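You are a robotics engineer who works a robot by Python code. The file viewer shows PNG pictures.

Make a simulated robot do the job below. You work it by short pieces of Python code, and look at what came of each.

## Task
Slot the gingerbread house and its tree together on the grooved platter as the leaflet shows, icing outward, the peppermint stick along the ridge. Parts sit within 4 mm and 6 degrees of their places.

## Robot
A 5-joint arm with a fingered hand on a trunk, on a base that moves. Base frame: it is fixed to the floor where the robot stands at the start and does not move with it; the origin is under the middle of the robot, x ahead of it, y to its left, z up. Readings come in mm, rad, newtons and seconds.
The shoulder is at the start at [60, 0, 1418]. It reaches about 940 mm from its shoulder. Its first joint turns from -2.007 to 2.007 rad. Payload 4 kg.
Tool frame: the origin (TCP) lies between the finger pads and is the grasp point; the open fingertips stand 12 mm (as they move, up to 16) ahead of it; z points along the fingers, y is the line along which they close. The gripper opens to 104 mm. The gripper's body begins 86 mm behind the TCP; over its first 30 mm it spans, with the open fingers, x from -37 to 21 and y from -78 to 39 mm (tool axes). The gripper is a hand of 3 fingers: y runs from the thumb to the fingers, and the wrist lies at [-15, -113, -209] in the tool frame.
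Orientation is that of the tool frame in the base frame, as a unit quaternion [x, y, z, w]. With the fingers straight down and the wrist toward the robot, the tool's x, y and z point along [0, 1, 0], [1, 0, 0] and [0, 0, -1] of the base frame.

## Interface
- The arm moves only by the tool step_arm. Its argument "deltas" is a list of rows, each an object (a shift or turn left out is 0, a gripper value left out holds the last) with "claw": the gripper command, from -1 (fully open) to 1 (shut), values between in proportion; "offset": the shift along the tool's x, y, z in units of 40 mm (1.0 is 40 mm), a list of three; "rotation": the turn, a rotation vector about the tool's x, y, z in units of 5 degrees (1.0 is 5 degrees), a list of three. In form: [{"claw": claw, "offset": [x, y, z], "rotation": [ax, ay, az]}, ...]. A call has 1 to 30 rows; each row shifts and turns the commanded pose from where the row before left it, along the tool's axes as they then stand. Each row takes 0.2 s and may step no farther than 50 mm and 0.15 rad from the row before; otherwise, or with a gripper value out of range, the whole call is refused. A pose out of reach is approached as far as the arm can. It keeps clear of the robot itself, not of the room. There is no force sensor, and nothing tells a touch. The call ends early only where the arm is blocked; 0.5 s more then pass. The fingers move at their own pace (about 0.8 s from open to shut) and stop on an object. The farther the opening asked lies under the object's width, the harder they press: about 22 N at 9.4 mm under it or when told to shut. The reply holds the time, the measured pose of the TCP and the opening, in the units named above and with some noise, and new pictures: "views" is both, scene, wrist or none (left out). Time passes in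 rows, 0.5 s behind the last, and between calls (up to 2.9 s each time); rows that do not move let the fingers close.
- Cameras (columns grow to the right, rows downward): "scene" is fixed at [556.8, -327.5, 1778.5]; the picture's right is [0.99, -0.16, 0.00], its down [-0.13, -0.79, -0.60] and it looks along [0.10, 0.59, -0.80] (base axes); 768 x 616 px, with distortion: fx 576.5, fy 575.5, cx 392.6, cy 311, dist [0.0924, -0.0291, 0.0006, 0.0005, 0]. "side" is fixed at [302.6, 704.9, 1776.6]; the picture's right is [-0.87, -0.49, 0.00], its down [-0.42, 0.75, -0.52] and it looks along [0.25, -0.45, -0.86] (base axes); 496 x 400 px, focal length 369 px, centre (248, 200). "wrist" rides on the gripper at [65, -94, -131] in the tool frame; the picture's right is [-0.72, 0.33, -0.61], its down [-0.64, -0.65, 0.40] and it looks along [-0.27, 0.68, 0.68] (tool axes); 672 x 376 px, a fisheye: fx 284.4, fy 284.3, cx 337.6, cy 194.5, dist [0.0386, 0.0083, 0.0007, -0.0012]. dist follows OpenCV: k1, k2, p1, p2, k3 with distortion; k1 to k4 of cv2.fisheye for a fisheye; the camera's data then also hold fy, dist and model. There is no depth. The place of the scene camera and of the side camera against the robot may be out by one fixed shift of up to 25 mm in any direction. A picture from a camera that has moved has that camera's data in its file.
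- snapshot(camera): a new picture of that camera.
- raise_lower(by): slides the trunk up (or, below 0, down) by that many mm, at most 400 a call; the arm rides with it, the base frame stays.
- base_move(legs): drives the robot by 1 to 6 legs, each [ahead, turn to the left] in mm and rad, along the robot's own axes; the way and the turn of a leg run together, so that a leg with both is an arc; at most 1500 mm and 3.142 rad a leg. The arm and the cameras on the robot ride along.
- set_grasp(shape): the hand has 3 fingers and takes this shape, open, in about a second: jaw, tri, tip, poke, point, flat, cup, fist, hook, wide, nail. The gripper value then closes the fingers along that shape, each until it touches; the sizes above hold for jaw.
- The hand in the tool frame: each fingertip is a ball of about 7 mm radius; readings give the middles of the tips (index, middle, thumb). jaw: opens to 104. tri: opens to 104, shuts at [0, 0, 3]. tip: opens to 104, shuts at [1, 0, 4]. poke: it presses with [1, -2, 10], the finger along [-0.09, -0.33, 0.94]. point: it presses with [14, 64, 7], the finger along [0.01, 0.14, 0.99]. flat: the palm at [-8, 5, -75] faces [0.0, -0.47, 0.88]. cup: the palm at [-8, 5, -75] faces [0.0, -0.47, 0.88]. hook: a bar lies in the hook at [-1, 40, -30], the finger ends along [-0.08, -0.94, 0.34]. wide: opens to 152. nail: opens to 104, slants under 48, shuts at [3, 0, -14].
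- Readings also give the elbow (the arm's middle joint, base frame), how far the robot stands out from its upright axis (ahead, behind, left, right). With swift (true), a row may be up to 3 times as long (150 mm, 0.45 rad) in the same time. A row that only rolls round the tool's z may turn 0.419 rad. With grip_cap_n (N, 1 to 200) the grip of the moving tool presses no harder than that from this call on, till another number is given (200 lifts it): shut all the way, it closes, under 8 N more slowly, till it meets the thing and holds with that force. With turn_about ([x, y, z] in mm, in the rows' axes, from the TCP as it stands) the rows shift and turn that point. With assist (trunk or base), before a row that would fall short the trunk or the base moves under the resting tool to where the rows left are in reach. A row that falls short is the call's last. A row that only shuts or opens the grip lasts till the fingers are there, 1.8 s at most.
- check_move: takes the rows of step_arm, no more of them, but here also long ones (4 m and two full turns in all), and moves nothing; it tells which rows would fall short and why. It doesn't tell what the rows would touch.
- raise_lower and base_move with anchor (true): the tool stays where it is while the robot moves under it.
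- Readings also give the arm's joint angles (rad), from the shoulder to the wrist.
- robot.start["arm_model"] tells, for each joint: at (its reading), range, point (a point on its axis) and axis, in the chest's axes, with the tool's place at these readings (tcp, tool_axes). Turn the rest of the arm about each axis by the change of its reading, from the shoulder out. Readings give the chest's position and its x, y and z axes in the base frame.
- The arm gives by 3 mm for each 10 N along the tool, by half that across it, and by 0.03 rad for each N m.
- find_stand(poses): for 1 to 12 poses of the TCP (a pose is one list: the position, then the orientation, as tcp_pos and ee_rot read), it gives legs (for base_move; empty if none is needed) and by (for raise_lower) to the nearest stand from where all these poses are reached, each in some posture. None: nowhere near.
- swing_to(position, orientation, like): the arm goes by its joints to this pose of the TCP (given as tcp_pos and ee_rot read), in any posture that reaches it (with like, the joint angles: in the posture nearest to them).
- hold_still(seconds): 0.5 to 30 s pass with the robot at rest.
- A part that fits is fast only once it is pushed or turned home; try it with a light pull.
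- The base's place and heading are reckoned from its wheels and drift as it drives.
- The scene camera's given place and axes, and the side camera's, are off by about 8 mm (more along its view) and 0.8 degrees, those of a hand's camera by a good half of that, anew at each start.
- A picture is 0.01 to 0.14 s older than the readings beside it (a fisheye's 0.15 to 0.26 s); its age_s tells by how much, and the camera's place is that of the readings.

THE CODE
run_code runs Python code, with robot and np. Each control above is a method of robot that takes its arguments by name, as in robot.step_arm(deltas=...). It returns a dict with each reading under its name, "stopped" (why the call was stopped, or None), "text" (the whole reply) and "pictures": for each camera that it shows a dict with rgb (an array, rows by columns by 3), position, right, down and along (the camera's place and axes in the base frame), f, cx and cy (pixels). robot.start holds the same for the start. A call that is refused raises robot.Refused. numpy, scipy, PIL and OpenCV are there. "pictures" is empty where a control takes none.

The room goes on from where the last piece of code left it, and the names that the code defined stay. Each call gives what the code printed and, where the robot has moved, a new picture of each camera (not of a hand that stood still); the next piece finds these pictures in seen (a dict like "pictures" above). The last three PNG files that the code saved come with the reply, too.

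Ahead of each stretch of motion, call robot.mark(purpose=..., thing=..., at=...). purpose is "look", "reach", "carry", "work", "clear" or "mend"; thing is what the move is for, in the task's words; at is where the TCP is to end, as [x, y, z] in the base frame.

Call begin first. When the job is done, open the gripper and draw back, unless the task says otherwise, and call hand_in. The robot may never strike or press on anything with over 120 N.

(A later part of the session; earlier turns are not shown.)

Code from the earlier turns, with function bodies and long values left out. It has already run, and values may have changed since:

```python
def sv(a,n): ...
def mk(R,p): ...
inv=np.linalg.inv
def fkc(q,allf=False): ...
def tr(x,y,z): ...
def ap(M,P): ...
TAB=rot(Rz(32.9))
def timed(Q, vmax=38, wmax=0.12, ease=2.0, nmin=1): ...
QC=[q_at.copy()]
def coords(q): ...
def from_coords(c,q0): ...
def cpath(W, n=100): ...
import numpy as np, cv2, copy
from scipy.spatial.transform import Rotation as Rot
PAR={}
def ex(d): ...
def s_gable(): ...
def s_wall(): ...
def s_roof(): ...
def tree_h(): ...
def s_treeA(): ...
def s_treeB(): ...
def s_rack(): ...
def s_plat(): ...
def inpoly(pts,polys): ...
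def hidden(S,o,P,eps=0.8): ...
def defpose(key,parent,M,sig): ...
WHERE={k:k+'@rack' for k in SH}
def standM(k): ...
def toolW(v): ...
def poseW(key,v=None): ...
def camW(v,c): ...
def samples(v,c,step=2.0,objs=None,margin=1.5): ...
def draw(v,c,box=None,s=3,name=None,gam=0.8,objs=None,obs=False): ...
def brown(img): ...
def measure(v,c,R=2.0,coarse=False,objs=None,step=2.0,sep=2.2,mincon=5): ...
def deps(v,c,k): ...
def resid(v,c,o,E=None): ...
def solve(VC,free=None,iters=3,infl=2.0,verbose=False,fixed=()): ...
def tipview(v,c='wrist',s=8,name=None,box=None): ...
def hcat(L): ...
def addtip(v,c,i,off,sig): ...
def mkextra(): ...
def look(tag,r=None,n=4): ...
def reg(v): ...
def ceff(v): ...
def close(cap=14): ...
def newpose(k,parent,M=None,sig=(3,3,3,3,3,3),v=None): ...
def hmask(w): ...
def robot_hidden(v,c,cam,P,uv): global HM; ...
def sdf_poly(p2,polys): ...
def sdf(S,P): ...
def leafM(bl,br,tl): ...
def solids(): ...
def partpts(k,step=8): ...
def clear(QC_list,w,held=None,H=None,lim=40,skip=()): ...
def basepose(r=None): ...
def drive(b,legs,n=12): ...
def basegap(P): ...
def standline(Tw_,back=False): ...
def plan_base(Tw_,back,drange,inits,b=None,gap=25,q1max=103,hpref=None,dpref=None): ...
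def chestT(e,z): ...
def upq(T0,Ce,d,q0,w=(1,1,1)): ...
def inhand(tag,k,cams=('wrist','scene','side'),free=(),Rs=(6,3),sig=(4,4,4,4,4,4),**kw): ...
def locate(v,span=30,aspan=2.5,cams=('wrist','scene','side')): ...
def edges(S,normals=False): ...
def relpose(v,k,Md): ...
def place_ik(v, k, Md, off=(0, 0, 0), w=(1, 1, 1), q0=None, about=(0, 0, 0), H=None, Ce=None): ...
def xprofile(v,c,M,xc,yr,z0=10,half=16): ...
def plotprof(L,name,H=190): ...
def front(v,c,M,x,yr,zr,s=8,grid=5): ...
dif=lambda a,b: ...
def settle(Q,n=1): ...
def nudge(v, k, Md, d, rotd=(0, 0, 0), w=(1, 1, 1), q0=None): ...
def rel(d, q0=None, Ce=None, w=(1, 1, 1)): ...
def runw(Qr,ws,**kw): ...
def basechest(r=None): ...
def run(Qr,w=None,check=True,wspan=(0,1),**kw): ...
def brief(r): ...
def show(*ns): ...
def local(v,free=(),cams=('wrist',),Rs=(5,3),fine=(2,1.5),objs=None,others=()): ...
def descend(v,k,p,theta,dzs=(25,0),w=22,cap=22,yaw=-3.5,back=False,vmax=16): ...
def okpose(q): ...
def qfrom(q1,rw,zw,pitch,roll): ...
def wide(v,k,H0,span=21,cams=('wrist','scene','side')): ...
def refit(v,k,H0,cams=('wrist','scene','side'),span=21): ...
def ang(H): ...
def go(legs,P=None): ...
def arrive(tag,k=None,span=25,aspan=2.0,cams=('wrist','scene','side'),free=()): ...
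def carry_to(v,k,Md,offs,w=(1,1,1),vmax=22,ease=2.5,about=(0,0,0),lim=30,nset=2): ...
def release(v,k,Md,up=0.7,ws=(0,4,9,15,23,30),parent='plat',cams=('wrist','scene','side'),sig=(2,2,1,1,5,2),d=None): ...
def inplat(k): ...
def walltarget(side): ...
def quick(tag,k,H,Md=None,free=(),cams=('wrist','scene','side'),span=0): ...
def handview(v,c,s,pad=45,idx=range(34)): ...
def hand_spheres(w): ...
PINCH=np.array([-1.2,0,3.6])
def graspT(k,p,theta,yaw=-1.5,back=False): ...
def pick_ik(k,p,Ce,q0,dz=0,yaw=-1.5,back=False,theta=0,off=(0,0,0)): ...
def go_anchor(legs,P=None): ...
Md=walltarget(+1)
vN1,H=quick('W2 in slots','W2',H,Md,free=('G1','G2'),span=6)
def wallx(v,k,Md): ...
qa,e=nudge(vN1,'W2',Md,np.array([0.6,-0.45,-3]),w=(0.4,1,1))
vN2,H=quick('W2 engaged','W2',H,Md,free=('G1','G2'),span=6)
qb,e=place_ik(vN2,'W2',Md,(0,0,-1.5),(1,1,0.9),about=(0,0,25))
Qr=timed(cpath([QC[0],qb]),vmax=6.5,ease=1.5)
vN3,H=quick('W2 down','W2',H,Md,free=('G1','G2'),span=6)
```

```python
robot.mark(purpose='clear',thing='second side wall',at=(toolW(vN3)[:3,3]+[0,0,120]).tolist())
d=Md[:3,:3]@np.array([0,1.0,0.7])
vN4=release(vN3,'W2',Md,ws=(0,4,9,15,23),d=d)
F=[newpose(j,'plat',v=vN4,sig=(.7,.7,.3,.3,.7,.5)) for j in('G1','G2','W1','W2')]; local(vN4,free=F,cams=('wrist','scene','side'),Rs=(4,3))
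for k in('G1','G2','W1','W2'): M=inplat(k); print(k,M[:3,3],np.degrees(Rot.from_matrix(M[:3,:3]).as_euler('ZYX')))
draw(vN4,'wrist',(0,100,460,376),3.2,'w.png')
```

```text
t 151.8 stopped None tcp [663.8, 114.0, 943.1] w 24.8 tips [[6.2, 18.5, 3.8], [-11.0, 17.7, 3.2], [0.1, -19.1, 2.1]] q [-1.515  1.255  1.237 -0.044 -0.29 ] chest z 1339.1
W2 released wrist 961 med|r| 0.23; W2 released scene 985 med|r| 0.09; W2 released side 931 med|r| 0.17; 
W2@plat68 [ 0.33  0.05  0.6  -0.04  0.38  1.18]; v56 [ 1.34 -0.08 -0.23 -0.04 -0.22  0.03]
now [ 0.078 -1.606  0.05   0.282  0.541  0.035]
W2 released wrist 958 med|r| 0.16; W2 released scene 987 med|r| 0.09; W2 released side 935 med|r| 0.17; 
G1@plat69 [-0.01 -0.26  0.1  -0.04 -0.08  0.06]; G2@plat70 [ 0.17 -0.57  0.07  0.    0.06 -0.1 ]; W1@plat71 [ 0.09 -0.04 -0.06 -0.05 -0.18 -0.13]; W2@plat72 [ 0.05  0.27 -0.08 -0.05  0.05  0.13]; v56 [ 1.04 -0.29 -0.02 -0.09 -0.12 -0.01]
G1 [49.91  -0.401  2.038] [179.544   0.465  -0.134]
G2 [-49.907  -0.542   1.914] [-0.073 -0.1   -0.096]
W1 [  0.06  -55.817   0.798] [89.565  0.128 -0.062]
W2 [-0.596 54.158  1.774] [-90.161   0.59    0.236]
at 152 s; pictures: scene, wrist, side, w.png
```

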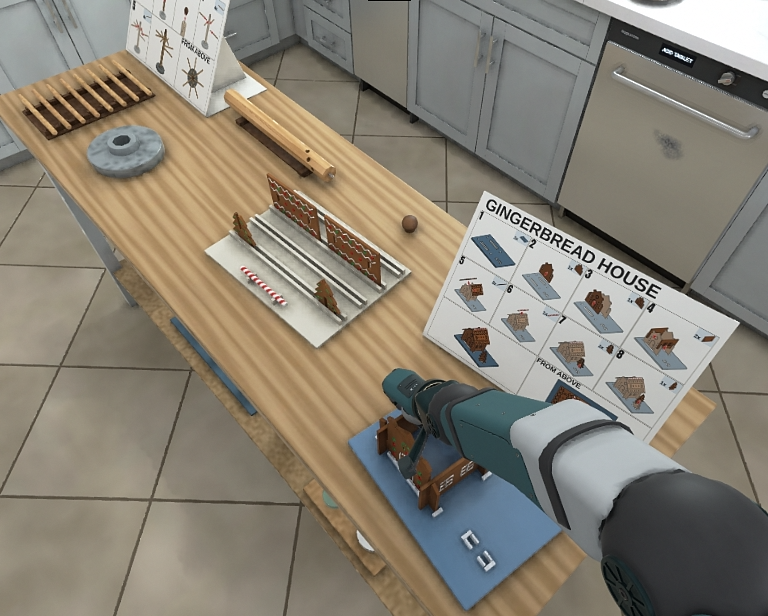

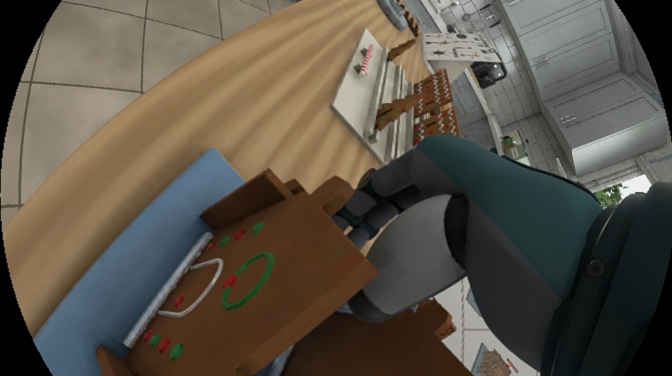

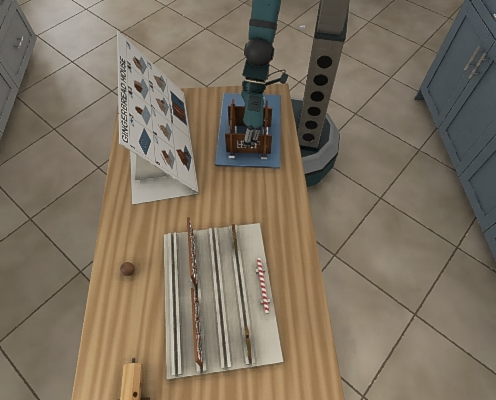

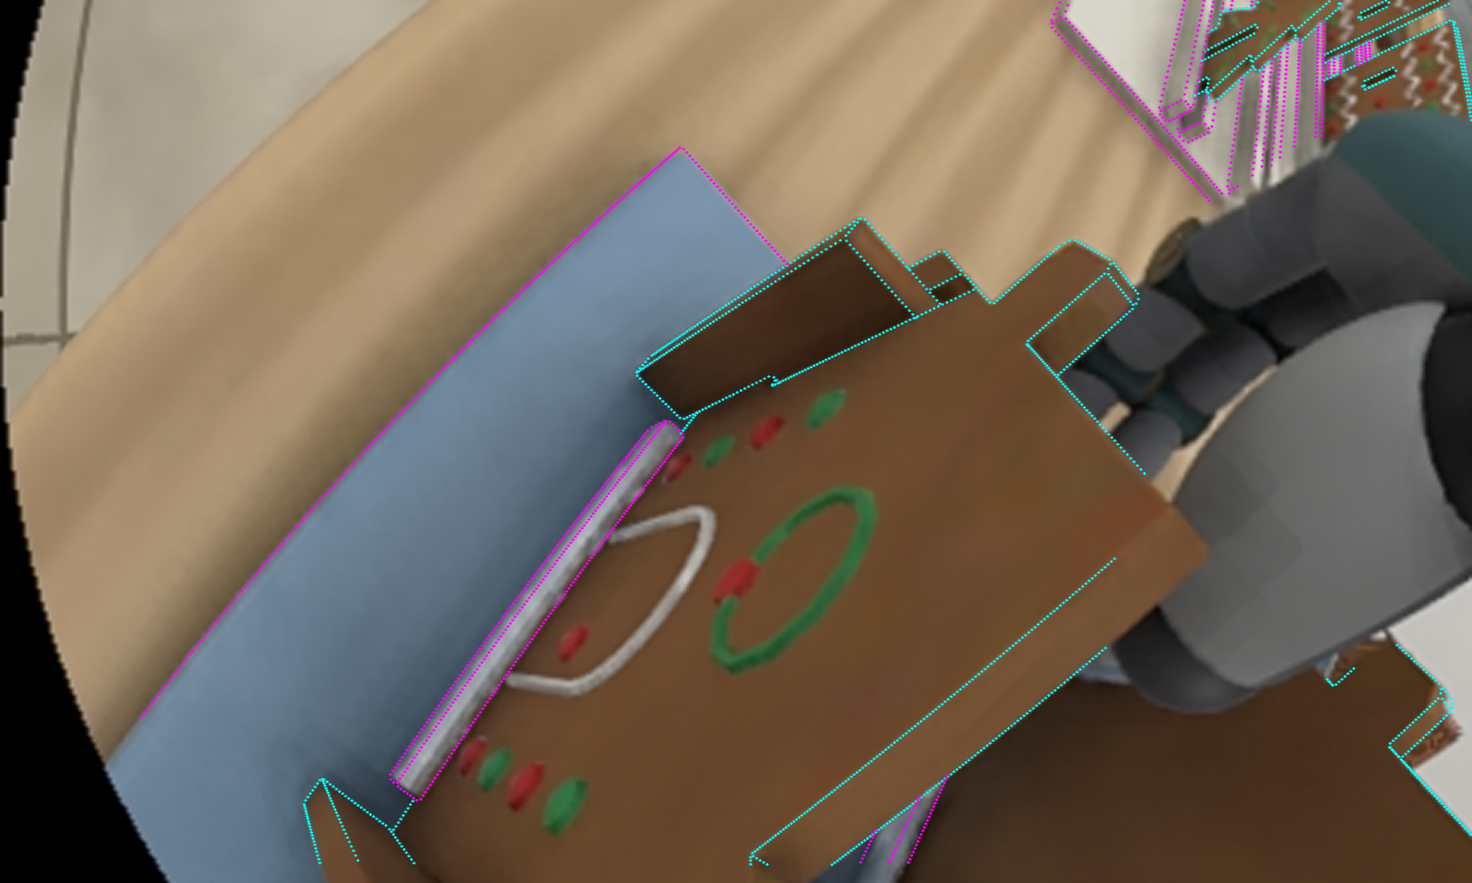

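```python
print(PAR['roof'],PAR['gable'])
S=solids()['R1'][1]; print(S)
def rooftarget(side,slide=0.0):   # +1 left, -1 right
    s2=np.sqrt(.5); pts=[]; pk=[]
    for k in('G2','G1'):
        c=[ap(inplat(k),[0,sg*52.35*s2,149.48-52.35*s2]+np.array([0,sg*s2,s2])*2.85) for sg in(-1,1)]; pts.append(max(c,key=lambda p:p[1]*side))
    m=(pts[0]+pts[1])/2; y=(pts[1]-pts[0])*side; print('tabs',np.round(pts,2),np.linalg.norm(y).round(2)); y/=np.linalg.norm(y)
    z=np.array([0,-side*s2,s2]); z-=y*(z@y); z/=np.linalg.norm(z); x=np.cross(y,z)
    return poseW('plat')@mk(np.c_[x,y,z],m)@tr(0,0,-53.25-slide)
MdL=rooftarget(+1); print(inv(poseW('plat'))@MdL)
for th in (22,25,27,30):
  for py in (0,12):
    G=graspT('R1',[0,py,90],th,yaw=-1.5)
    w1,u1=standline(poseW(WHERE['R1'])@G); w2,u2=standline(MdL@G)
    # crossing of the two stand lines
    t=np.linalg.solve(np.c_[-u1,u2],w2[:2]-w1[:2]); 
    print(th,py,'pick wrist',w1.round(),'az',np.degrees(np.arctan2(u1[1],u1[0])).round(1),'place wrist',w2.round(),'az',np.degrees(np.arctan2(u2[1],u2[0])).round(1),'shoulder',(w1[:2]-t[0]*u1).round(),'dists',t.round())
```

```text
[ 75.415 105.362  49.769   4.434  41.689  64.765] [ 73.449 149.478  75.844  54.845  39.327  43.04   61.656  13.778]
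[(np.float64(-2.816515244543456), np.float64(2.816515244543456), [array([[ 75.415,   0.   ],
       [ 75.415, 105.362],
       [-75.415, 105.362],
       [-75.415,   0.   ]]), array([[45.335, 41.689],
       [45.335, 64.765],
       [54.203, 64.765],
       [54.203, 41.689]]), array([[-54.203,  41.689],
       [-54.203,  64.765],
       [-45.335,  64.765],
       [-45.335,  41.689]])], 1)]
tabs [[-50.06  38.68 116.33]
 [ 49.29  38.37 116.6 ]] 99.35
[[-0.     1.    -0.004 -0.161]
 [-0.707 -0.003 -0.707 76.178]
 [-0.707  0.003  0.707 78.812]
 [ 0.     0.     0.     1.   ]]
22 0 pick wrist [ 650.  -26. 1149.] az 28.8 place wrist [ 499. -360. 1230.] az 11.3 shoulder [-220. -503.] dists [992. 732.]
22 12 pick wrist [ 649.  -14. 1149.] az 28.8 place wrist [ 510. -361. 1230.] az 11.3 shoulder [-266. -516.] dists [1044.  792.]
25 0 pick wrist [ 650.  -36. 1144.] az 31.6 place wrist [ 489. -355. 1226.] az 7.2 shoulder [  39. -412.] dists [718. 454.]
25 12 pick wrist [ 649.  -24. 1144.] az 31.6 place wrist [ 501. -356. 1226.] az 7.2 shoulder [   7. -418.] dists [754. 498.]
27 0 pick wrist [ 650.  -42. 1140.] az 33.4 place wrist [ 483. -351. 1224.] az 4.8 shoulder [ 137. -380.] dists [615. 348.]
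27 12 pick wrist [ 650.  -30. 1140.] az 33.4 place wrist [ 495. -353. 1224.] az 4.8 shoulder [ 111. -385.] dists [645. 386.]
30 0 pick wrist [ 651.  -52. 1134.] az 35.9 place wrist [ 474. -346. 1220.] az 1.6 shoulder [ 234. -353.] dists [514. 240.]
30 12 pick wrist [ 650.  -40. 1134.] az 35.9 place wrist [ 486. -347. 1220.] az 1.6 shoulder [ 214. -355.] dists [538. 272.]
at 152 s; pictures: none, as the robot has not moved
```

```python
thR=28; 
for pR in ([0,6,90],[0,12,90],[0,18,90]):
    G=graspT('R1',pR,thR,yaw=-1.5); Tg=poseW(WHERE['R1'])@G
    legs,P=plan_base(Tg,False,(560,640),[[[-430,-1.3],[-250,-0.1],[10,0.8]],[[-500,-1.4],[-150,0],[10,0.9]]],gap=32,q1max=80)
    for cz in (1339,1270):
        Cn=chestT(P[-1],cz)
        qg,e=pick_ik('R1',pR,Cn,[-1.4,1.2,1.2,0,0.6],0,-1.5,False,thR); print('pick',qg,e[3:],clear([(qg,Cn)],20,lim=30))
        Hn=inv(G); qq,e=place_ik(vN4,'R1',MdL,(0,0,0),q0=[-0.9,0.7,2.0,0.2,1.4],H=Hn,Ce=Cn); print('place',qq,e[3:],clear([(qq,Cn)],22,'R1',Hn,lim=30))
```

```text
legs [[-363.358, -1.195], [-308.963, -0.083], [-0.0, 0.738]] end [  79.1 -356.2  -45.8] az 34.2 wrist dist 640 wrist z 1138 lat -0.0 gap 32.0
pick [-1.396  1.478  0.775  0.093  0.719] [ 0.     0.007 -0.   ] {'hand-R1': (7.0, 0, 11)}
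place [-0.917  0.755  2.18  -0.169  2.145] [-0.471  1.014  0.129] {'hand-G1': (26.7, 0, 0), 'part-G1': (-0.7, 0), 'hand-G2': (7.0, 0, 17), 'part-G2': (0.1, 0), 'part-W2': (8.8, 0)}
pick [-1.396  1.297  0.933  0.117  0.719] [ 0.     0.007 -0.   ] {'hand-R1': (7.0, 0, 11)}
place [-0.917  0.55   2.232 -0.016  2.145] [-0.471  1.014  0.129] {'hand-G1': (26.7, 0, 0), 'part-G1': (-0.7, 0), 'hand-G2': (7.0, 0, 17), 'part-G2': (0.1, 0), 'part-W2': (8.8, 0)}
legs [[-368.186, -1.208], [-310.31, -0.061], [-0.0, 0.729]] end [  78.7 -350.2  -45.8] az 34.2 wrist dist 640 wrist z 1139 lat 0.0 gap 32.0
pick [-1.396  1.478  0.775  0.093  0.719] [ 0.     0.007 -0.   ] {'hand-R1': (7.0, 0, 11)}
place [-0.902  0.759  2.163 -0.156  2.131] [-0.327  0.73   0.097] {'hand-G1': (20.9, 0, 0), 'part-G1': (-0.6, 0), 'hand-G2': (12.5, 0, 17), 'part-G2': (-0.0, 0), 'part-W2': (9.0, 0)}
pick [-1.396  1.297  0.933  0.117  0.719] [ 0.     0.007 -0.   ] {'hand-R1': (7.0, 0, 11)}
place [-0.902  0.557  2.214 -0.005  2.131] [-0.327  0.73   0.097] {'hand-G1': (20.9, 0, 0), 'part-G1': (-0.6, 0), 'hand-G2': (12.5, 0, 17), 'part-G2': (-0.0, 0), 'part-W2': (9.0, 0)}
legs [[-361.843, -1.193], [-322.317, -0.086], [0.0, 0.738]] end [  78.3 -344.2  -45.8] az 34.2 wrist dist 640 wrist z 1139 lat 0.0 gap 32.0
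pick [-1.396  1.478  0.775  0.093  0.719] [ 0.     0.007 -0.   ] {'hand-R1': (7.0, 0, 11)}
place [-0.887  0.764  2.145 -0.143  2.118] [-0.194  0.449  0.062] {'hand-G1': (15.2, 0, 0), 'part-G1': (-0.4, 0), 'hand-G2': (18.1, 0, 17), 'part-G2': (-0.1, 0), 'part-W2': (9.2, 0)}
pick [-1.396  1.297  0.933  0.117  0.719] [ 0.     0.007 -0.   ] {'hand-R1': (7.0, 0, 11)}
place [-0.887  0.564  2.195  0.006  2.118] [-0.194  0.449  0.062] {'hand-G1': (15.2, 0, 0), 'part-G1': (-0.4, 0), 'hand-G2': (18.1, 0, 17), 'part-G2': (-0.1, 0), 'part-W2': (9.2, 0)}
at 152 s; pictures: none, as the robot has not moved
```

```python
pR=[0,15,90]; G=graspT('R1',pR,thR,yaw=-1.5); Tg=poseW(WHERE['R1'])@G
legs,P=plan_base(Tg,False,(560,640),[[[-363,-1.2],[-315,-0.08],[0,0.74]]],gap=32,q1max=80)
Cn=chestT(P[-1],1339); Ce=ceff(vN4)
qg,e=pick_ik('R1',pR,Cn,[-1.4,1.4,0.8,0,0.7],0,-1.5,False,thR); cg=coords(qg); print(cg)
ct=cg.copy(); u=cg[:2]-[60,0]; ct[:2]=np.array([60,0])+u/np.linalg.norm(u)*600; ct[2]=1095-1339
qt=from_coords(ct,qg); print(qt)
Q=cpath([QC[0],rel([0,0,45],Ce=Ce),rel([0,0,105],Ce=Ce),qt]); Qr=timed(Q,vmax=36,wmax=0.14,ease=2); print(len(Qr))
print(clear([(q,Ce) for q in Q],24,lim=40)); print(clear([(q,Ce) for q in Q[60:]],24,lim=60))
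print(clear([(qt,chestT(p,1339)) for p in P],20,lim=80))
print(np.round([(inv(TAB)@chestT(p,1339)@fkc(qt))[:3,3] for p in P[::3]]))
```

```text
legs [[-350.791, -1.164], [-329.912, -0.132], [-0.0, 0.756]] end [  78.5 -347.2  -45.8] az 34.2 wrist dist 640 wrist z 1139 lat 0.0 gap 32.0
[ 164.155  790.305 -377.258    2.347    0.719]
[-1.382  0.712  1.964 -0.328  0.719]
15
{'hand-G1': (25.2, 0, 37), 'hand-G2': (9.4, 0, 41), 'hand-W2': (5.3, 6, 22)}
{'hand-G1': (59.7, 26, 11)}
{'hand-G1': (70.8, 27, 22)}
[[ 612. -383. 1095.]
 [ 675. -454. 1095.]
 [ 715. -539. 1095.]
 [ 728. -632. 1095.]
 [ 714. -725. 1095.]
 [ 701. -663. 1095.]
 [ 691. -601. 1095.]
 [ 682. -539. 1095.]
 [ 675. -476. 1095.]
 [ 689. -362. 1095.]
 [ 681. -247. 1095.]
 [ 651. -135. 1095.]
 [ 601.  -32. 1095.]]
at 152 s; pictures: none, as the robot has not moved
```

```python
r=run(Qr,w=21,wspan=(0.5,0.9))
vO0=look('out of house'); PAR['v%d'%vO0['id']][:]=0.5*PAR['v%d'%vN4['id']]
F=[newpose(j,'plat',v=vO0,sig=(.7,.7,.3,.3,.7,.5)) for j in('G1','G2','W1','W2')]; local(vO0,free=F,cams=('wrist','scene','side'),Rs=(4,3))
for k in('G1','G2','W1','W2'): M=inplat(k); print(k,M[:3,3],np.degrees(Rot.from_matrix(M[:3,:3]).as_euler('ZYX')))
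robot.mark(purpose='reach',thing='first roof panel',at=Tg[:3,3].tolist())
if not r['stopped']:
    r=go(legs,P)
    vO1=arrive('front for R1',span=45,aspan=3)
    draw(vO1,'wrist',(0,60,460,376),3.2,'w.png')
```

```text
t 155.1 stopped None tcp [736.2, 29.4, 1095.4] w 24.1 tips [[5.8, 18.4, 4.1], [-11.0, 17.7, 3.2], [0.1, -19.1, 2.1]] q [-1.386  0.712  1.965 -0.333  0.723] chest z 1339.1
 q err (deg) [-0.217  0.025  0.072 -0.264  0.216]
out of house wrist 1053 med|r| 0.14; out of house scene 1222 med|r| 0.09; out of house side 985 med|r| 0.17; 
G1@plat73 [ 0.5   0.2  -0.04 -0.01 -0.3   0.39]; G2@plat74 [ 0.08  0.1  -0.08  0.18 -0.08 -0.05]; W1@plat75 [-0.03  0.3  -0.02 -0.03  0.07  0.1 ]; W2@plat76 [ 0.28 -0.26 -0.1  -0.11 -0.32  0.08]; v57 [ 1.03 -0.15  0.04 -0.01 -0.05  0.  ]
G1 [49.405 -0.602  1.998] [179.931   0.166  -0.142]
G2 [-49.825  -0.445   1.836] [-0.121 -0.179  0.088]
W1 [ -0.245 -55.844   0.774] [89.664  0.2   -0.096]
W2 [-0.857 53.883  1.668] [-90.082   0.266   0.129]
t 162.3 stopped None tcp [531.0, 319.5, 1094.1] w 24.1 tips [[5.8, 18.4, 4.1], [-11.0, 17.7, 3.2], [0.1, -19.1, 2.1]] q [-1.386  0.714  1.965 -0.333  0.724] chest z 1339.8
reckoned [  80.915 -347.867  -45.153] planned [  78.46  -347.237  -45.78 ]
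located [17.   1.5] -0.5
front for R1 wrist 1292 med|r| 0.11; front for R1 scene 722 med|r| 0.13; front for R1 side 850 med|r| 0.17; 
stand8 [-10.89  -6.38  -2.01]; v58 [-0.22  0.01  0.41 -0.03 -0.02 -0.02]
base [  92.79  -351.091  -45.906]
at 162 s; pictures: scene, wrist, side, w.png
```

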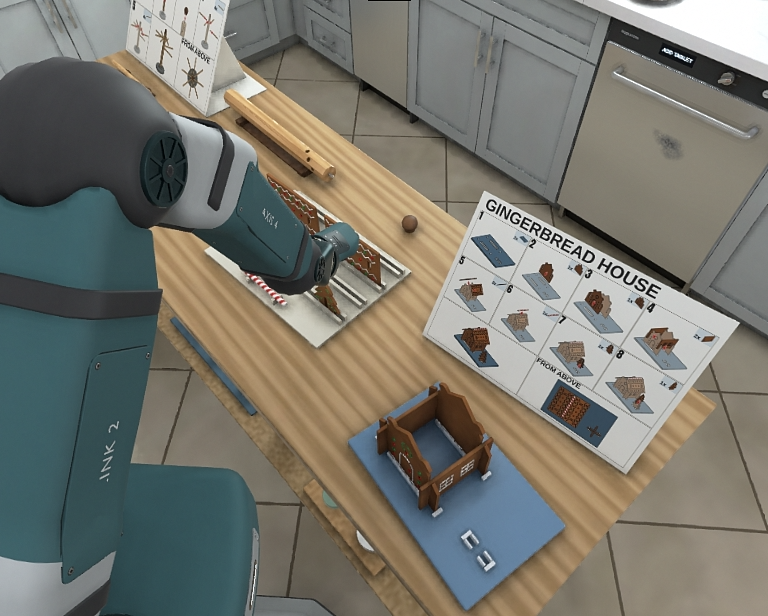

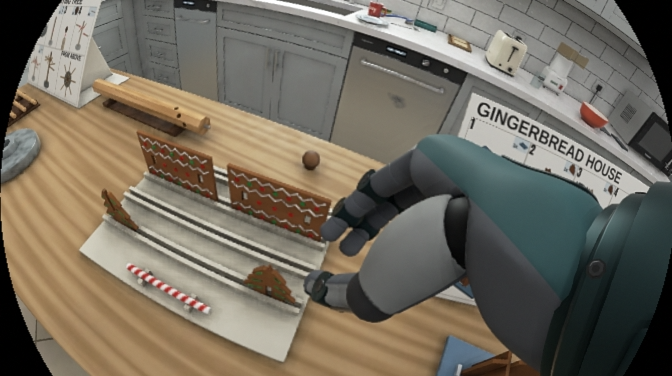

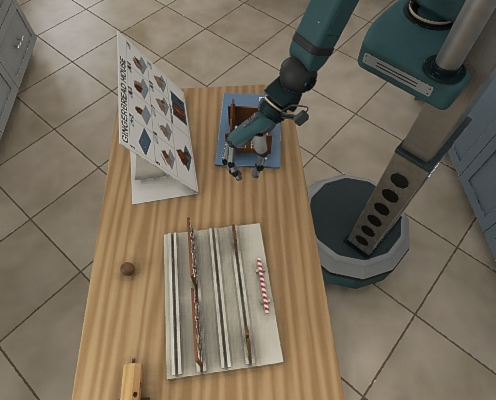

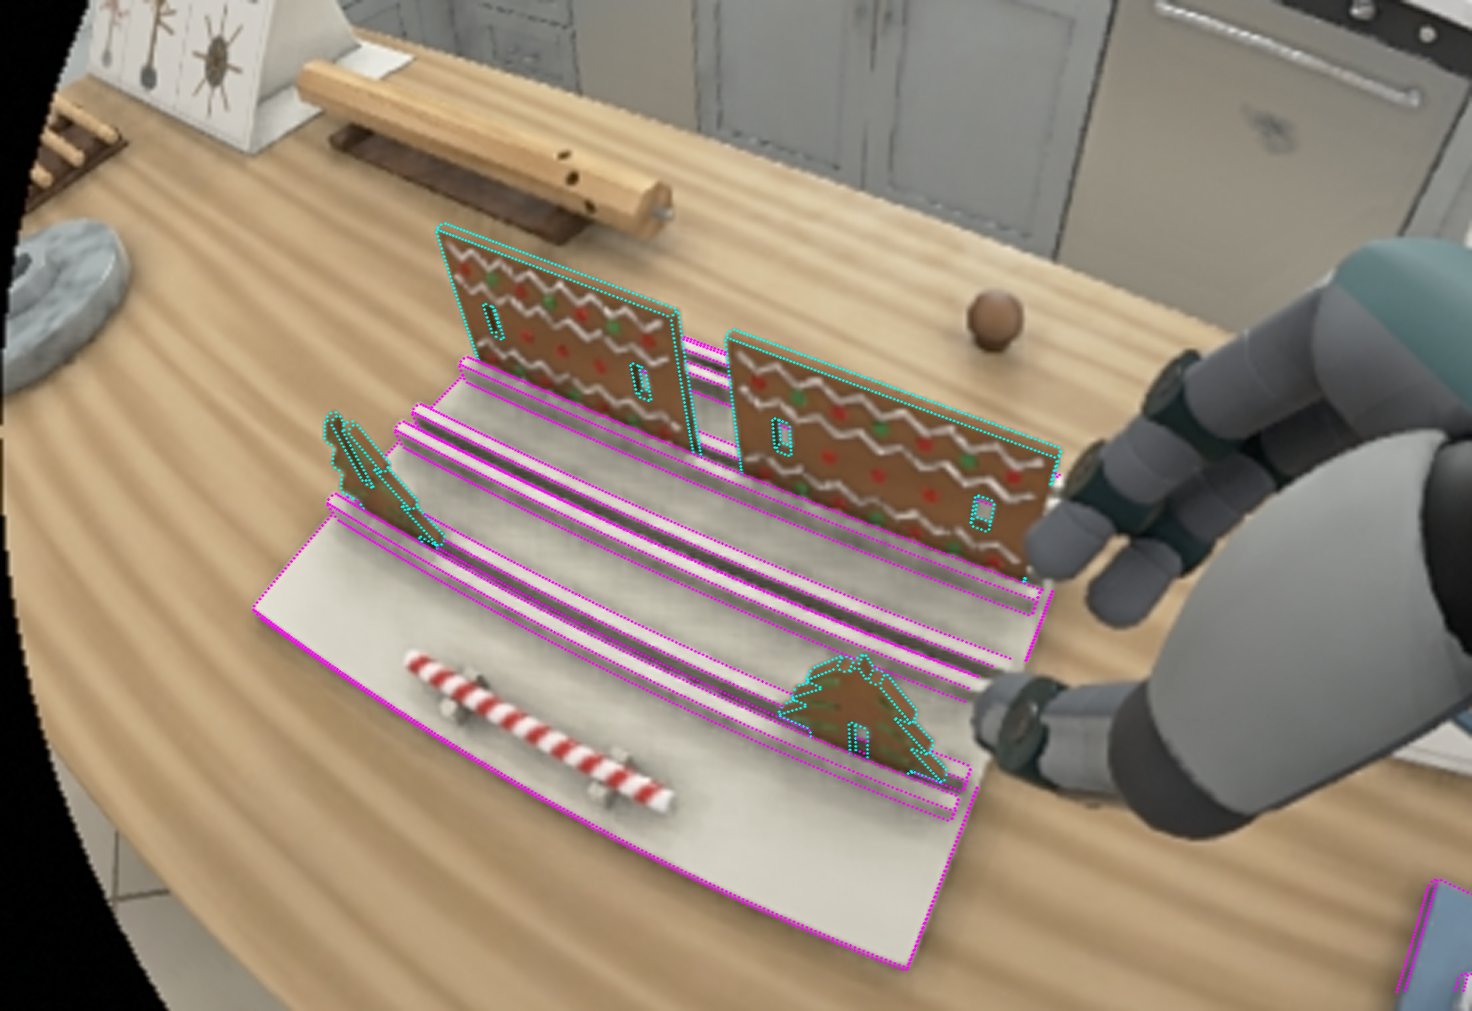

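```python
Qr=descend(vO1,'R1',pR,thR,dzs=(62,30,0),w=24,yaw=-1.5,vmax=28); print(len(Qr),Qr[-1])
r=run(settle(Qr,1))
vO2=look('astride R1'); PAR['v%d'%vO2['id']][:]=PAR['v%d'%vO1['id']]; local(vO2,free=[],cams=('wrist','scene','side'),Rs=(5,3))
Mx=inv(poseW(WHERE['R1']))@toolW(vO2); print('tool in R1',Mx[:3], ap(Mx,PINCH),ang(inv(Mx)))
draw(vO2,'wrist',(0,60,460,376),3.2,'w.png')
```

```text
resid [ 0.    -0.     0.     0.     1.093 -0.   ] {'hand-R1': (9.0, 12, 11)}
13 [-1.415  1.432  0.88   0.024  0.739]
t 165.1 stopped None tcp [573.8, 503.8, 965.1] w 24.1 tips [[5.8, 18.4, 4.1], [-11.0, 17.7, 3.2], [0.1, -19.1, 2.1]] q [-1.419  1.429  0.88   0.026  0.744] chest z 1339.8
 q err (deg) [-0.221 -0.148 -0.004  0.091  0.301]
astride R1 wrist 1717 med|r| 0.12; astride R1 scene 701 med|r| 0.13; astride R1 side 751 med|r| 0.17; 
v59 [-1.35 -2.06 -2.09  0.07 -0.09 -0.05]
tool in R1 [[ 0.022  1.     0.012 -1.08 ]
 [ 0.874 -0.025  0.485 14.611]
 [ 0.485 -0.    -0.874 97.608]] [-1.064 15.309 93.878] [ 1.25  0.66 29.03]
at 165 s; pictures: scene, wrist, side, w.png
```

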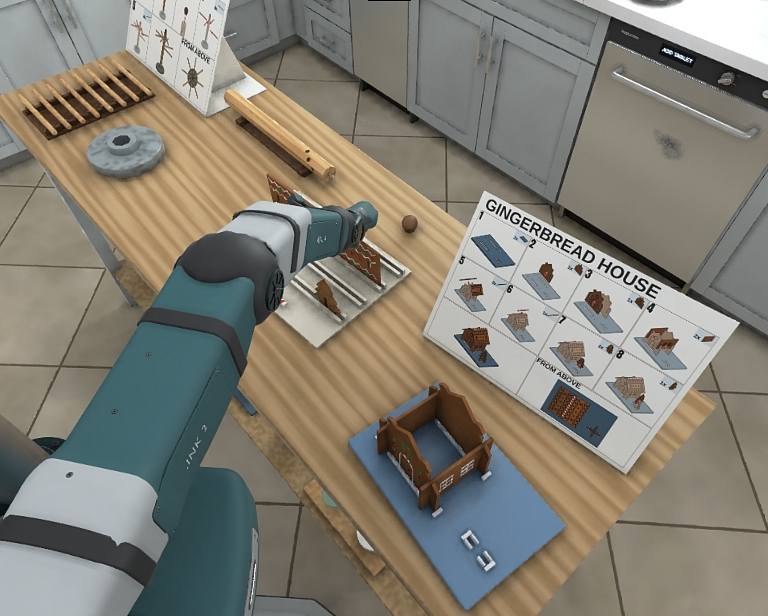

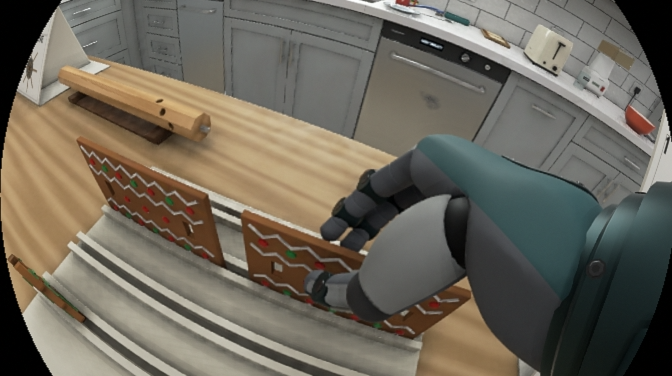

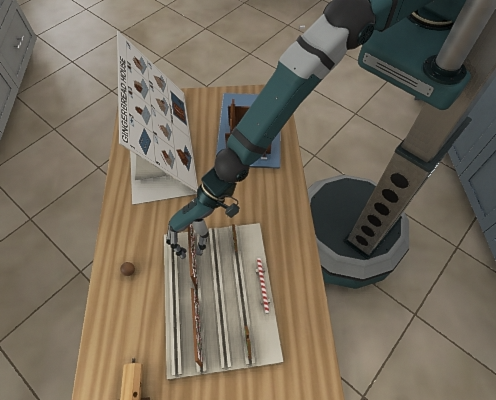

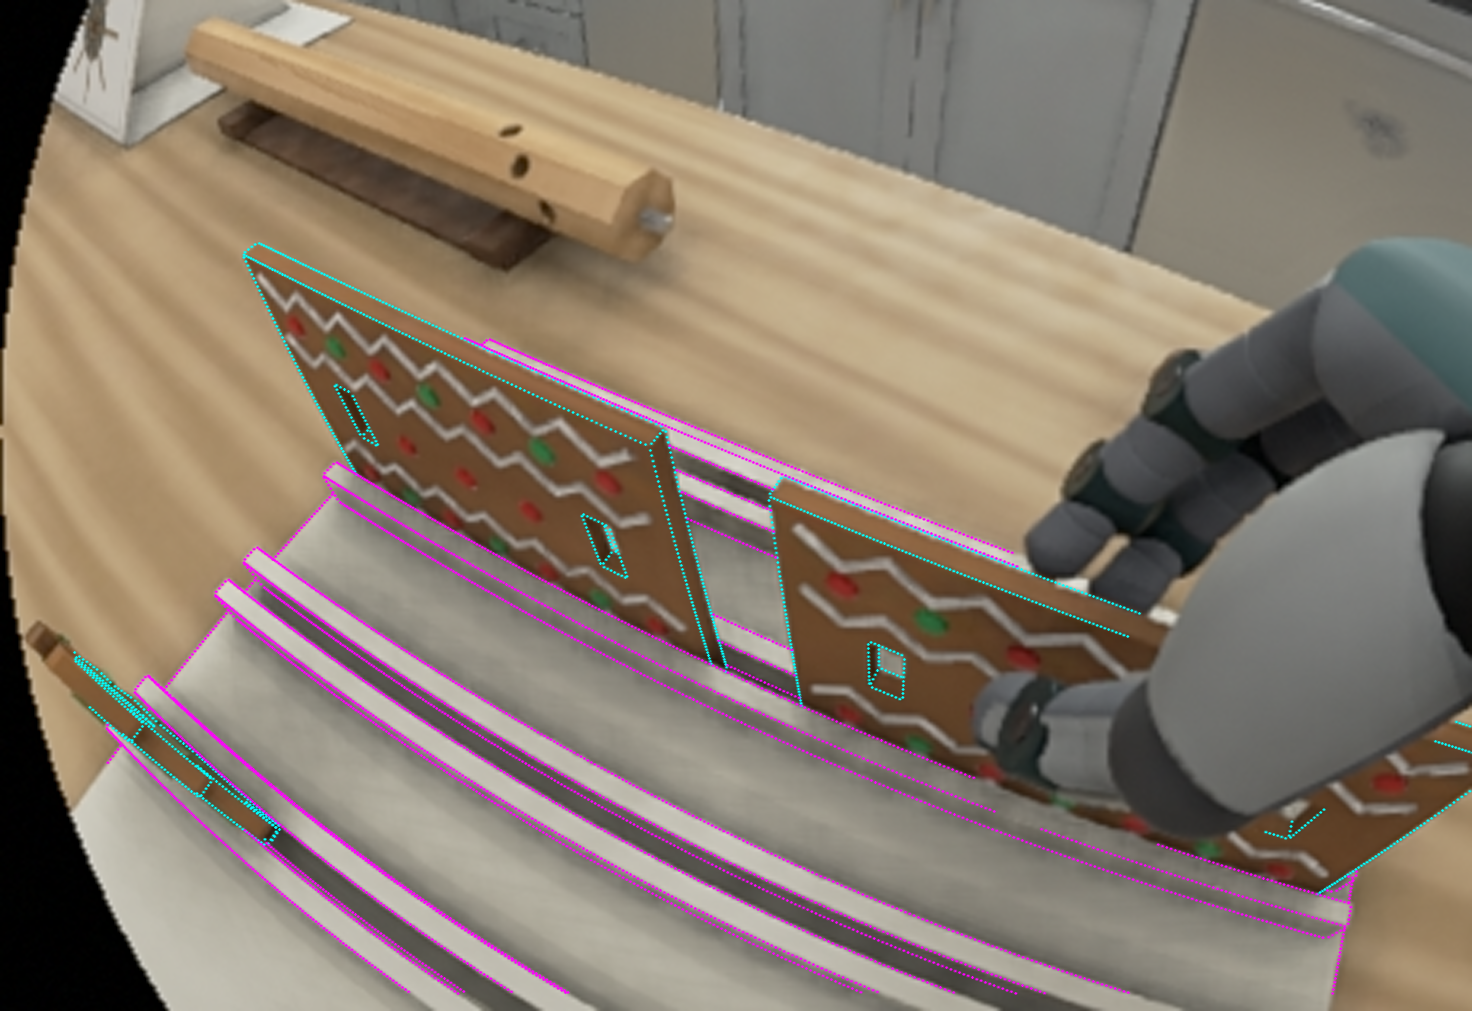

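```python
Ce=ceff(vO2); q,e=pick_ik('R1',[0,15,89],Ce,QC[0],0,-1.5,False,thR)
r=runw([QC[0],(QC[0]+q)/2,q],[16,11])
r=close(11)
vO3=look('R1 gripped'); PAR['v%d'%vO3['id']][:]=PAR['v%d'%vO2['id']]
key=newpose('R1','tool',v=vO3,sig=(3,3,3,3,3,3)); local(vO3,free=[key],cams=('wrist','scene','side'),Rs=(5,3))
H=inv(toolW(vO3))@poseW(key,vO3); print('in hand',ang(H),inv(H)[:3,3],'vs rack',relpose(vO3,'R1',poseW('R1@rack')))
MdL=rooftarget(+1); Ce=ceff(vO3)
# carry: lift, then swing over to the house, turning on the way
qa=rel([0,0,25],Ce=Ce); qb=rel([0,0,75],Ce=Ce)
qe,e=place_ik(vO3,'R1',MdL,(-32,0,0),q0=[-0.9,0.7,2.1,-0.1,2.1]); qd,_=place_ik(vO3,'R1',MdL,(-75,0,10),q0=qe); print(qe,e)
Q=cpath([QC[0],qa,qb,qd,qe]); print(clear([(q,Ce) for q in Q[12:]],3,'R1',H,lim=50))
Qr=timed(Q,vmax=28,wmax=0.12,ease=2.5); print(len(Qr)); print(np.round([(inv(TAB)@Ce@fkc(q))[:3,3] for q in Qr]))
```

```text
t 165.9 stopped None tcp [574.4, 503.6, 959.4] w 14.4 tips [[6.8, 12.5, 4.0], [-10.6, 13.4, 4.2], [0.1, -14.7, 2.6]] q [-1.419  1.445  0.862  0.028  0.742] chest z 1337.8
t 166.8 stopped None tcp [574.4, 503.8, 959.2] w 3.2 tips [[6.1, 5.4, 3.6], [-10.4, 6.9, 4.4], [0.1, -10.2, 2.6]] q [-1.419  1.445  0.862  0.028  0.742] chest z 1337.8
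R1 gripped wrist 1618 med|r| 0.13; R1 gripped scene 701 med|r| 0.12; R1 gripped side 751 med|r| 0.16; 
R1@tool77 [-2.8   1.74  7.98 -0.03 -0.98  0.25]; v60 [-2.64 -0.34 -2.89 -0.04 -0.03  0.07]
in hand [ 1.87 -0.09 28.98] [ 3.233 13.728 83.212] vs rack [-1.089  0.257  8.048  0.021 -1.023  0.087]
tabs [[-50.1   38.41 116.37]
 [ 49.12  38.15 116.57]] 99.22
[-0.969  0.727  2.197 -0.173  2.208] [ 0.001  0.     0.001 -0.774  1.5    0.157]
{'part-R2': (27.9, 3), 'part-rack': (41.2, 0), 'part-TB': (41.3, 34), 'hand-G2': (15.3, 87, 17), 'hand-G1': (25.3, 87, 1), 'part-G1': (17.0, 87), 'part-G2': (16.8, 87), 'part-W2': (37.9, 87)}
24
[[ 760.   86.  959.]
 [ 760.   86.  965.]
 [ 760.   86.  982.]
 [ 760.   86. 1009.]
 [ 759.   85. 1037.]
 [ 750.   64. 1044.]
 [ 741.   43. 1047.]
 [ 732.   23. 1049.]
 [ 723.    2. 1051.]
 [ 714.  -19. 1053.]
 [ 705.  -40. 1054.]
 [ 696.  -61. 1056.]
 [ 687.  -83. 1057.]
 [ 678. -104. 1058.]
 [ 669. -126. 1059.]
 [ 660. -147. 1060.]
 [ 651. -170. 1060.]
 [ 643. -192. 1061.]
 [ 634. -216. 1062.]
 [ 625. -241. 1062.]
 [ 616. -267. 1063.]
 [ 613. -287. 1047.]
 [ 612. -293. 1031.]
 [ 612. -295. 1026.]]
at 167 s; pictures: scene, wrist, side
```

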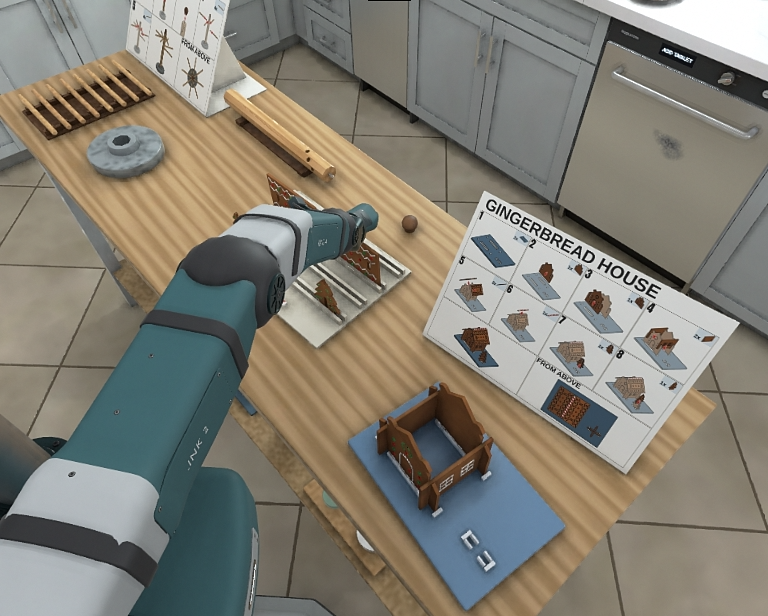

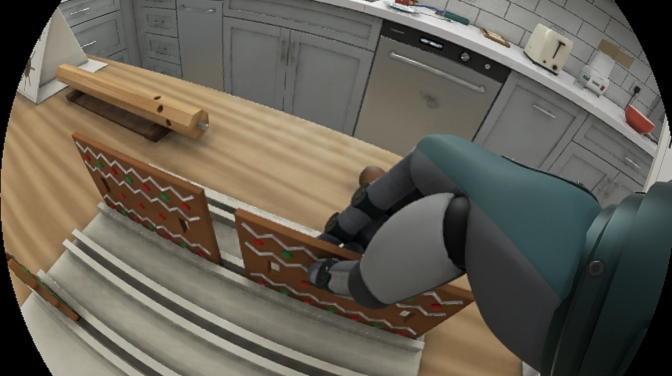

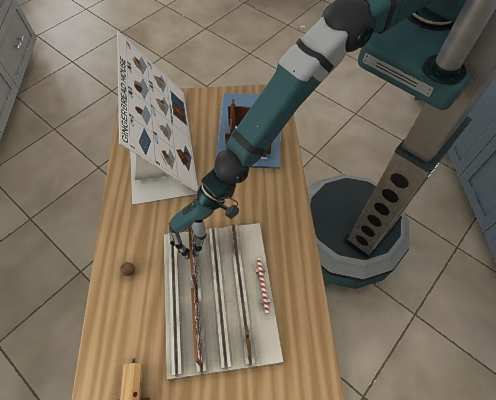

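```python
a1=draw(vO3,'wrist',(200,180,490,350),4.5)
key=newpose('R1','tool',M=poseW('R1@rack'),v=vO3,sig=(1.5,1.5,1.5,3,3,3)); local(vO3,free=[key],cams=('wrist','scene','side'),Rs=(2.5,2))
H=inv(toolW(vO3))@poseW(key,vO3); print('in hand',ang(H),inv(H)[:3,3],'vs rack',relpose(vO3,'R1',poseW('R1@rack')))
a2=draw(vO3,'wrist',(200,180,490,350),4.5); sv(np.vstack([a1,a2]),'w.png')
```

```text
R1 gripped wrist 1708 med|r| 0.13; R1 gripped scene 704 med|r| 0.12; R1 gripped side 753 med|r| 0.16; 
R1@tool78 [-0.93  0.13 -0.39 -0.19 -1.04 -0.01]; v60 [-2.63 -0.32 -2.9  -0.04 -0.04  0.07]
in hand [ 1.8  -0.15 29.19] [ 3.219 13.523 91.701] vs rack [-0.918  0.135 -0.375 -0.191 -1.03  -0.003]
at 167 s; pictures: w.png
```

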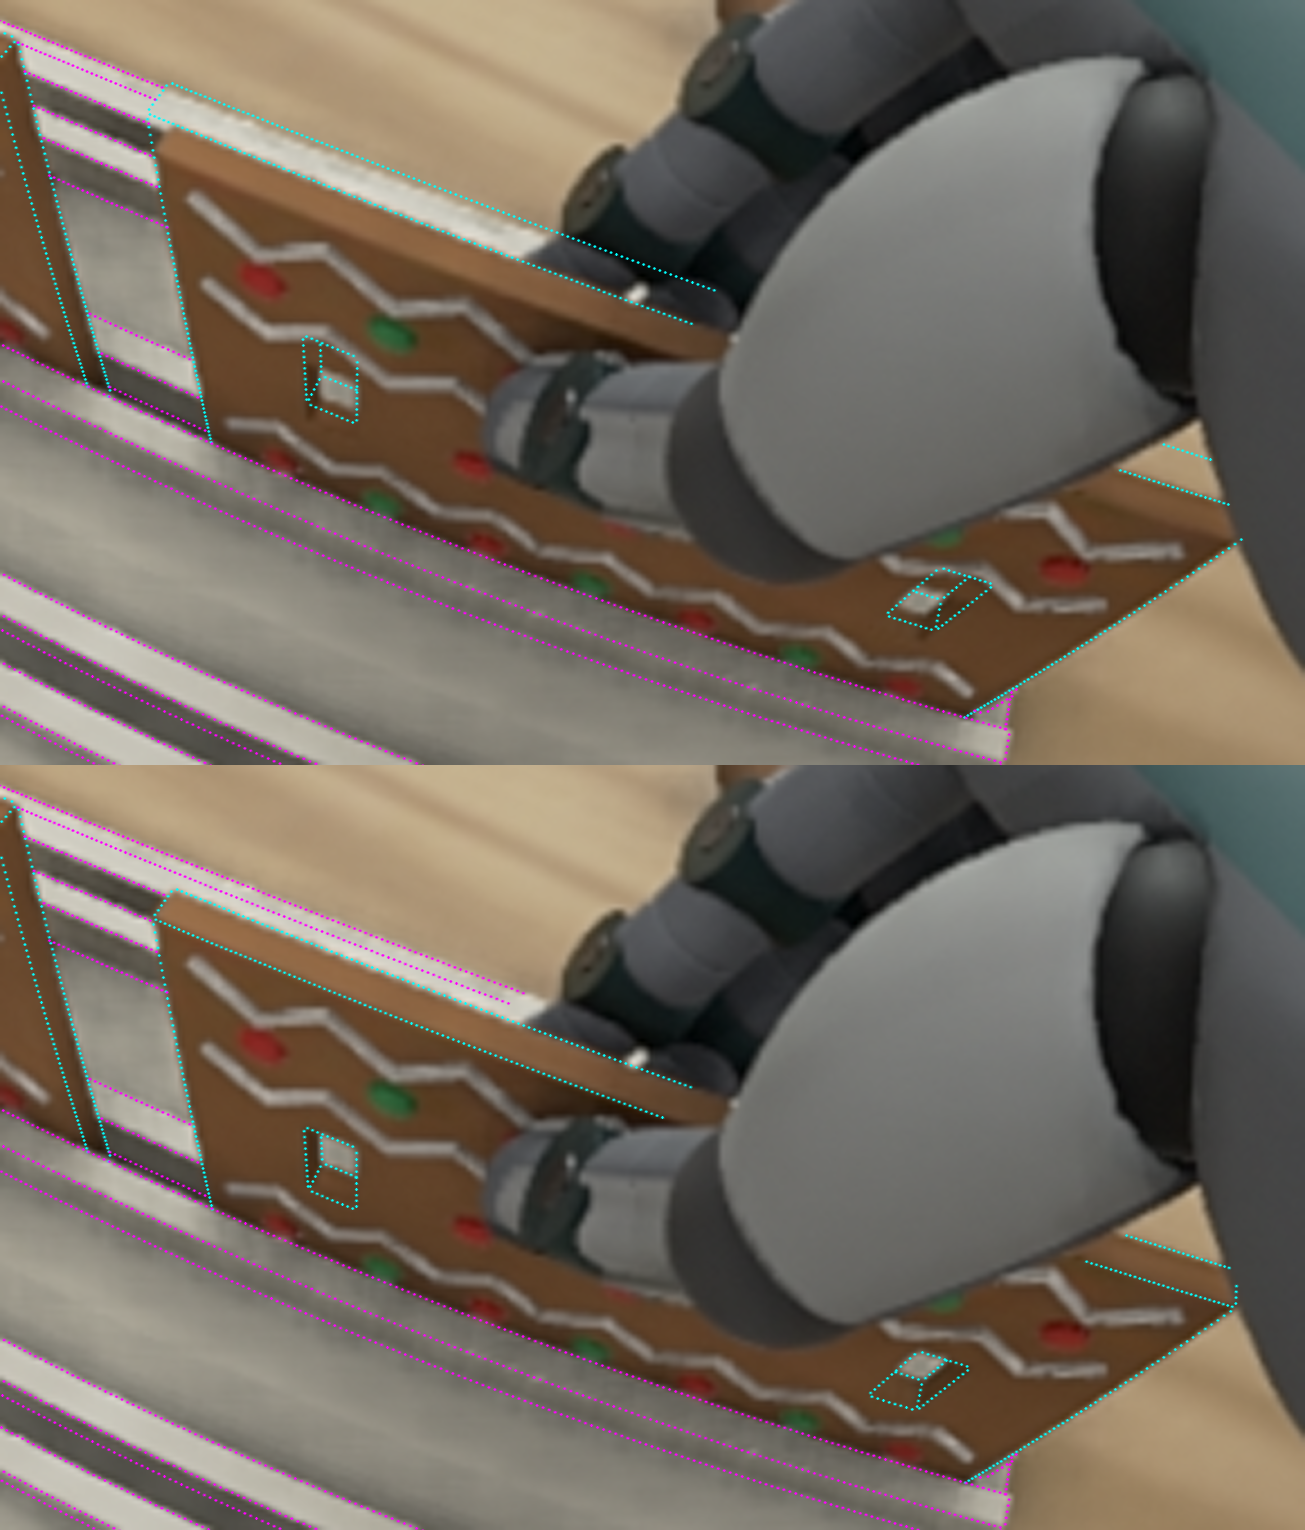

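```python
qa=rel([0,0,25],Ce=Ce); qb=rel([0,0,75],Ce=Ce)
qe,e=place_ik(vO3,'R1',MdL,(-38,0,0),q0=[-0.9,0.7,2.1,-0.1,2.1]); qd,_=place_ik(vO3,'R1',MdL,(-85,0,5),q0=qe); print(qe,e)
Q=cpath([QC[0],qa,qb,qd,qe]); cl=clear([(q,Ce) for q in Q[12:]],3,'R1',H,lim=50); print(cl)
Qr=timed(Q,vmax=27,wmax=0.11,ease=2.5); print(len(Qr))
assert min(x[0] for x in cl.values())>12
robot.mark(purpose='carry',thing='first roof panel',at=(MdL@inv(H))[:3,3].tolist())
r=run(settle(Qr,2))
vO4,H=quick('R1 over slope','R1',H,MdL,free=('G1','G2'),span=15)
draw(vO4,'wrist',(100,100,500,376),3.4,'w.png'); draw(vO4,'side',(205,80,295,175),9,'s.png')
```

```text
[-0.966  0.697  2.211 -0.16   2.206] [ 0.001  0.     0.001 -0.768  1.49   0.164]
{'part-R2': (27.9, 0), 'part-rack': (32.5, 0), 'part-TB': (36.6, 34), 'hand-G2': (18.6, 87, 17), 'hand-G1': (28.6, 87, 2), 'part-G1': (22.9, 87), 'part-G2': (22.8, 87), 'part-W2': (43.8, 87)}
26
t 172.3 stopped None tcp [672.0, 106.0, 1032.3] w 3.4 tips [[7.2, 5.3, 4.2], [-11.4, 7.7, 4.2], [1.3, -9.3, 2.0]] q [-0.97   0.702  2.208 -0.159  2.215] chest z 1337.8
 q err (deg) [-0.253  0.302 -0.161  0.048  0.532]
wide: turn in hand (tool axes) [-4.02  9.32 -6.67]
R1 over slope wrist 658 med|r| 0.20; R1 over slope scene 353 med|r| 0.10; R1 over slope side 902 med|r| 0.17; 
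G1@plat80 [ 0.05 -0.08 -0.03  0.08  0.07  0.1 ]; G2@plat81 [-0.16  0.03 -0.01 -0.02  0.02 -0.07]; R1@tool79 [ 2.69 -3.71  0.28 -1.56 -1.56 -0.15]; v61 [ 1.16  0.84 -1.9  -0.19  0.05 -0.06]
w 3.4 in hand [ 8.45 -6.47 21.85] [ 3.416 15.339 91.844] [-21.858  10.735  -4.929   6.957  -7.069   3.213]
at 172 s; pictures: scene, wrist, side, w.png, s.png
```

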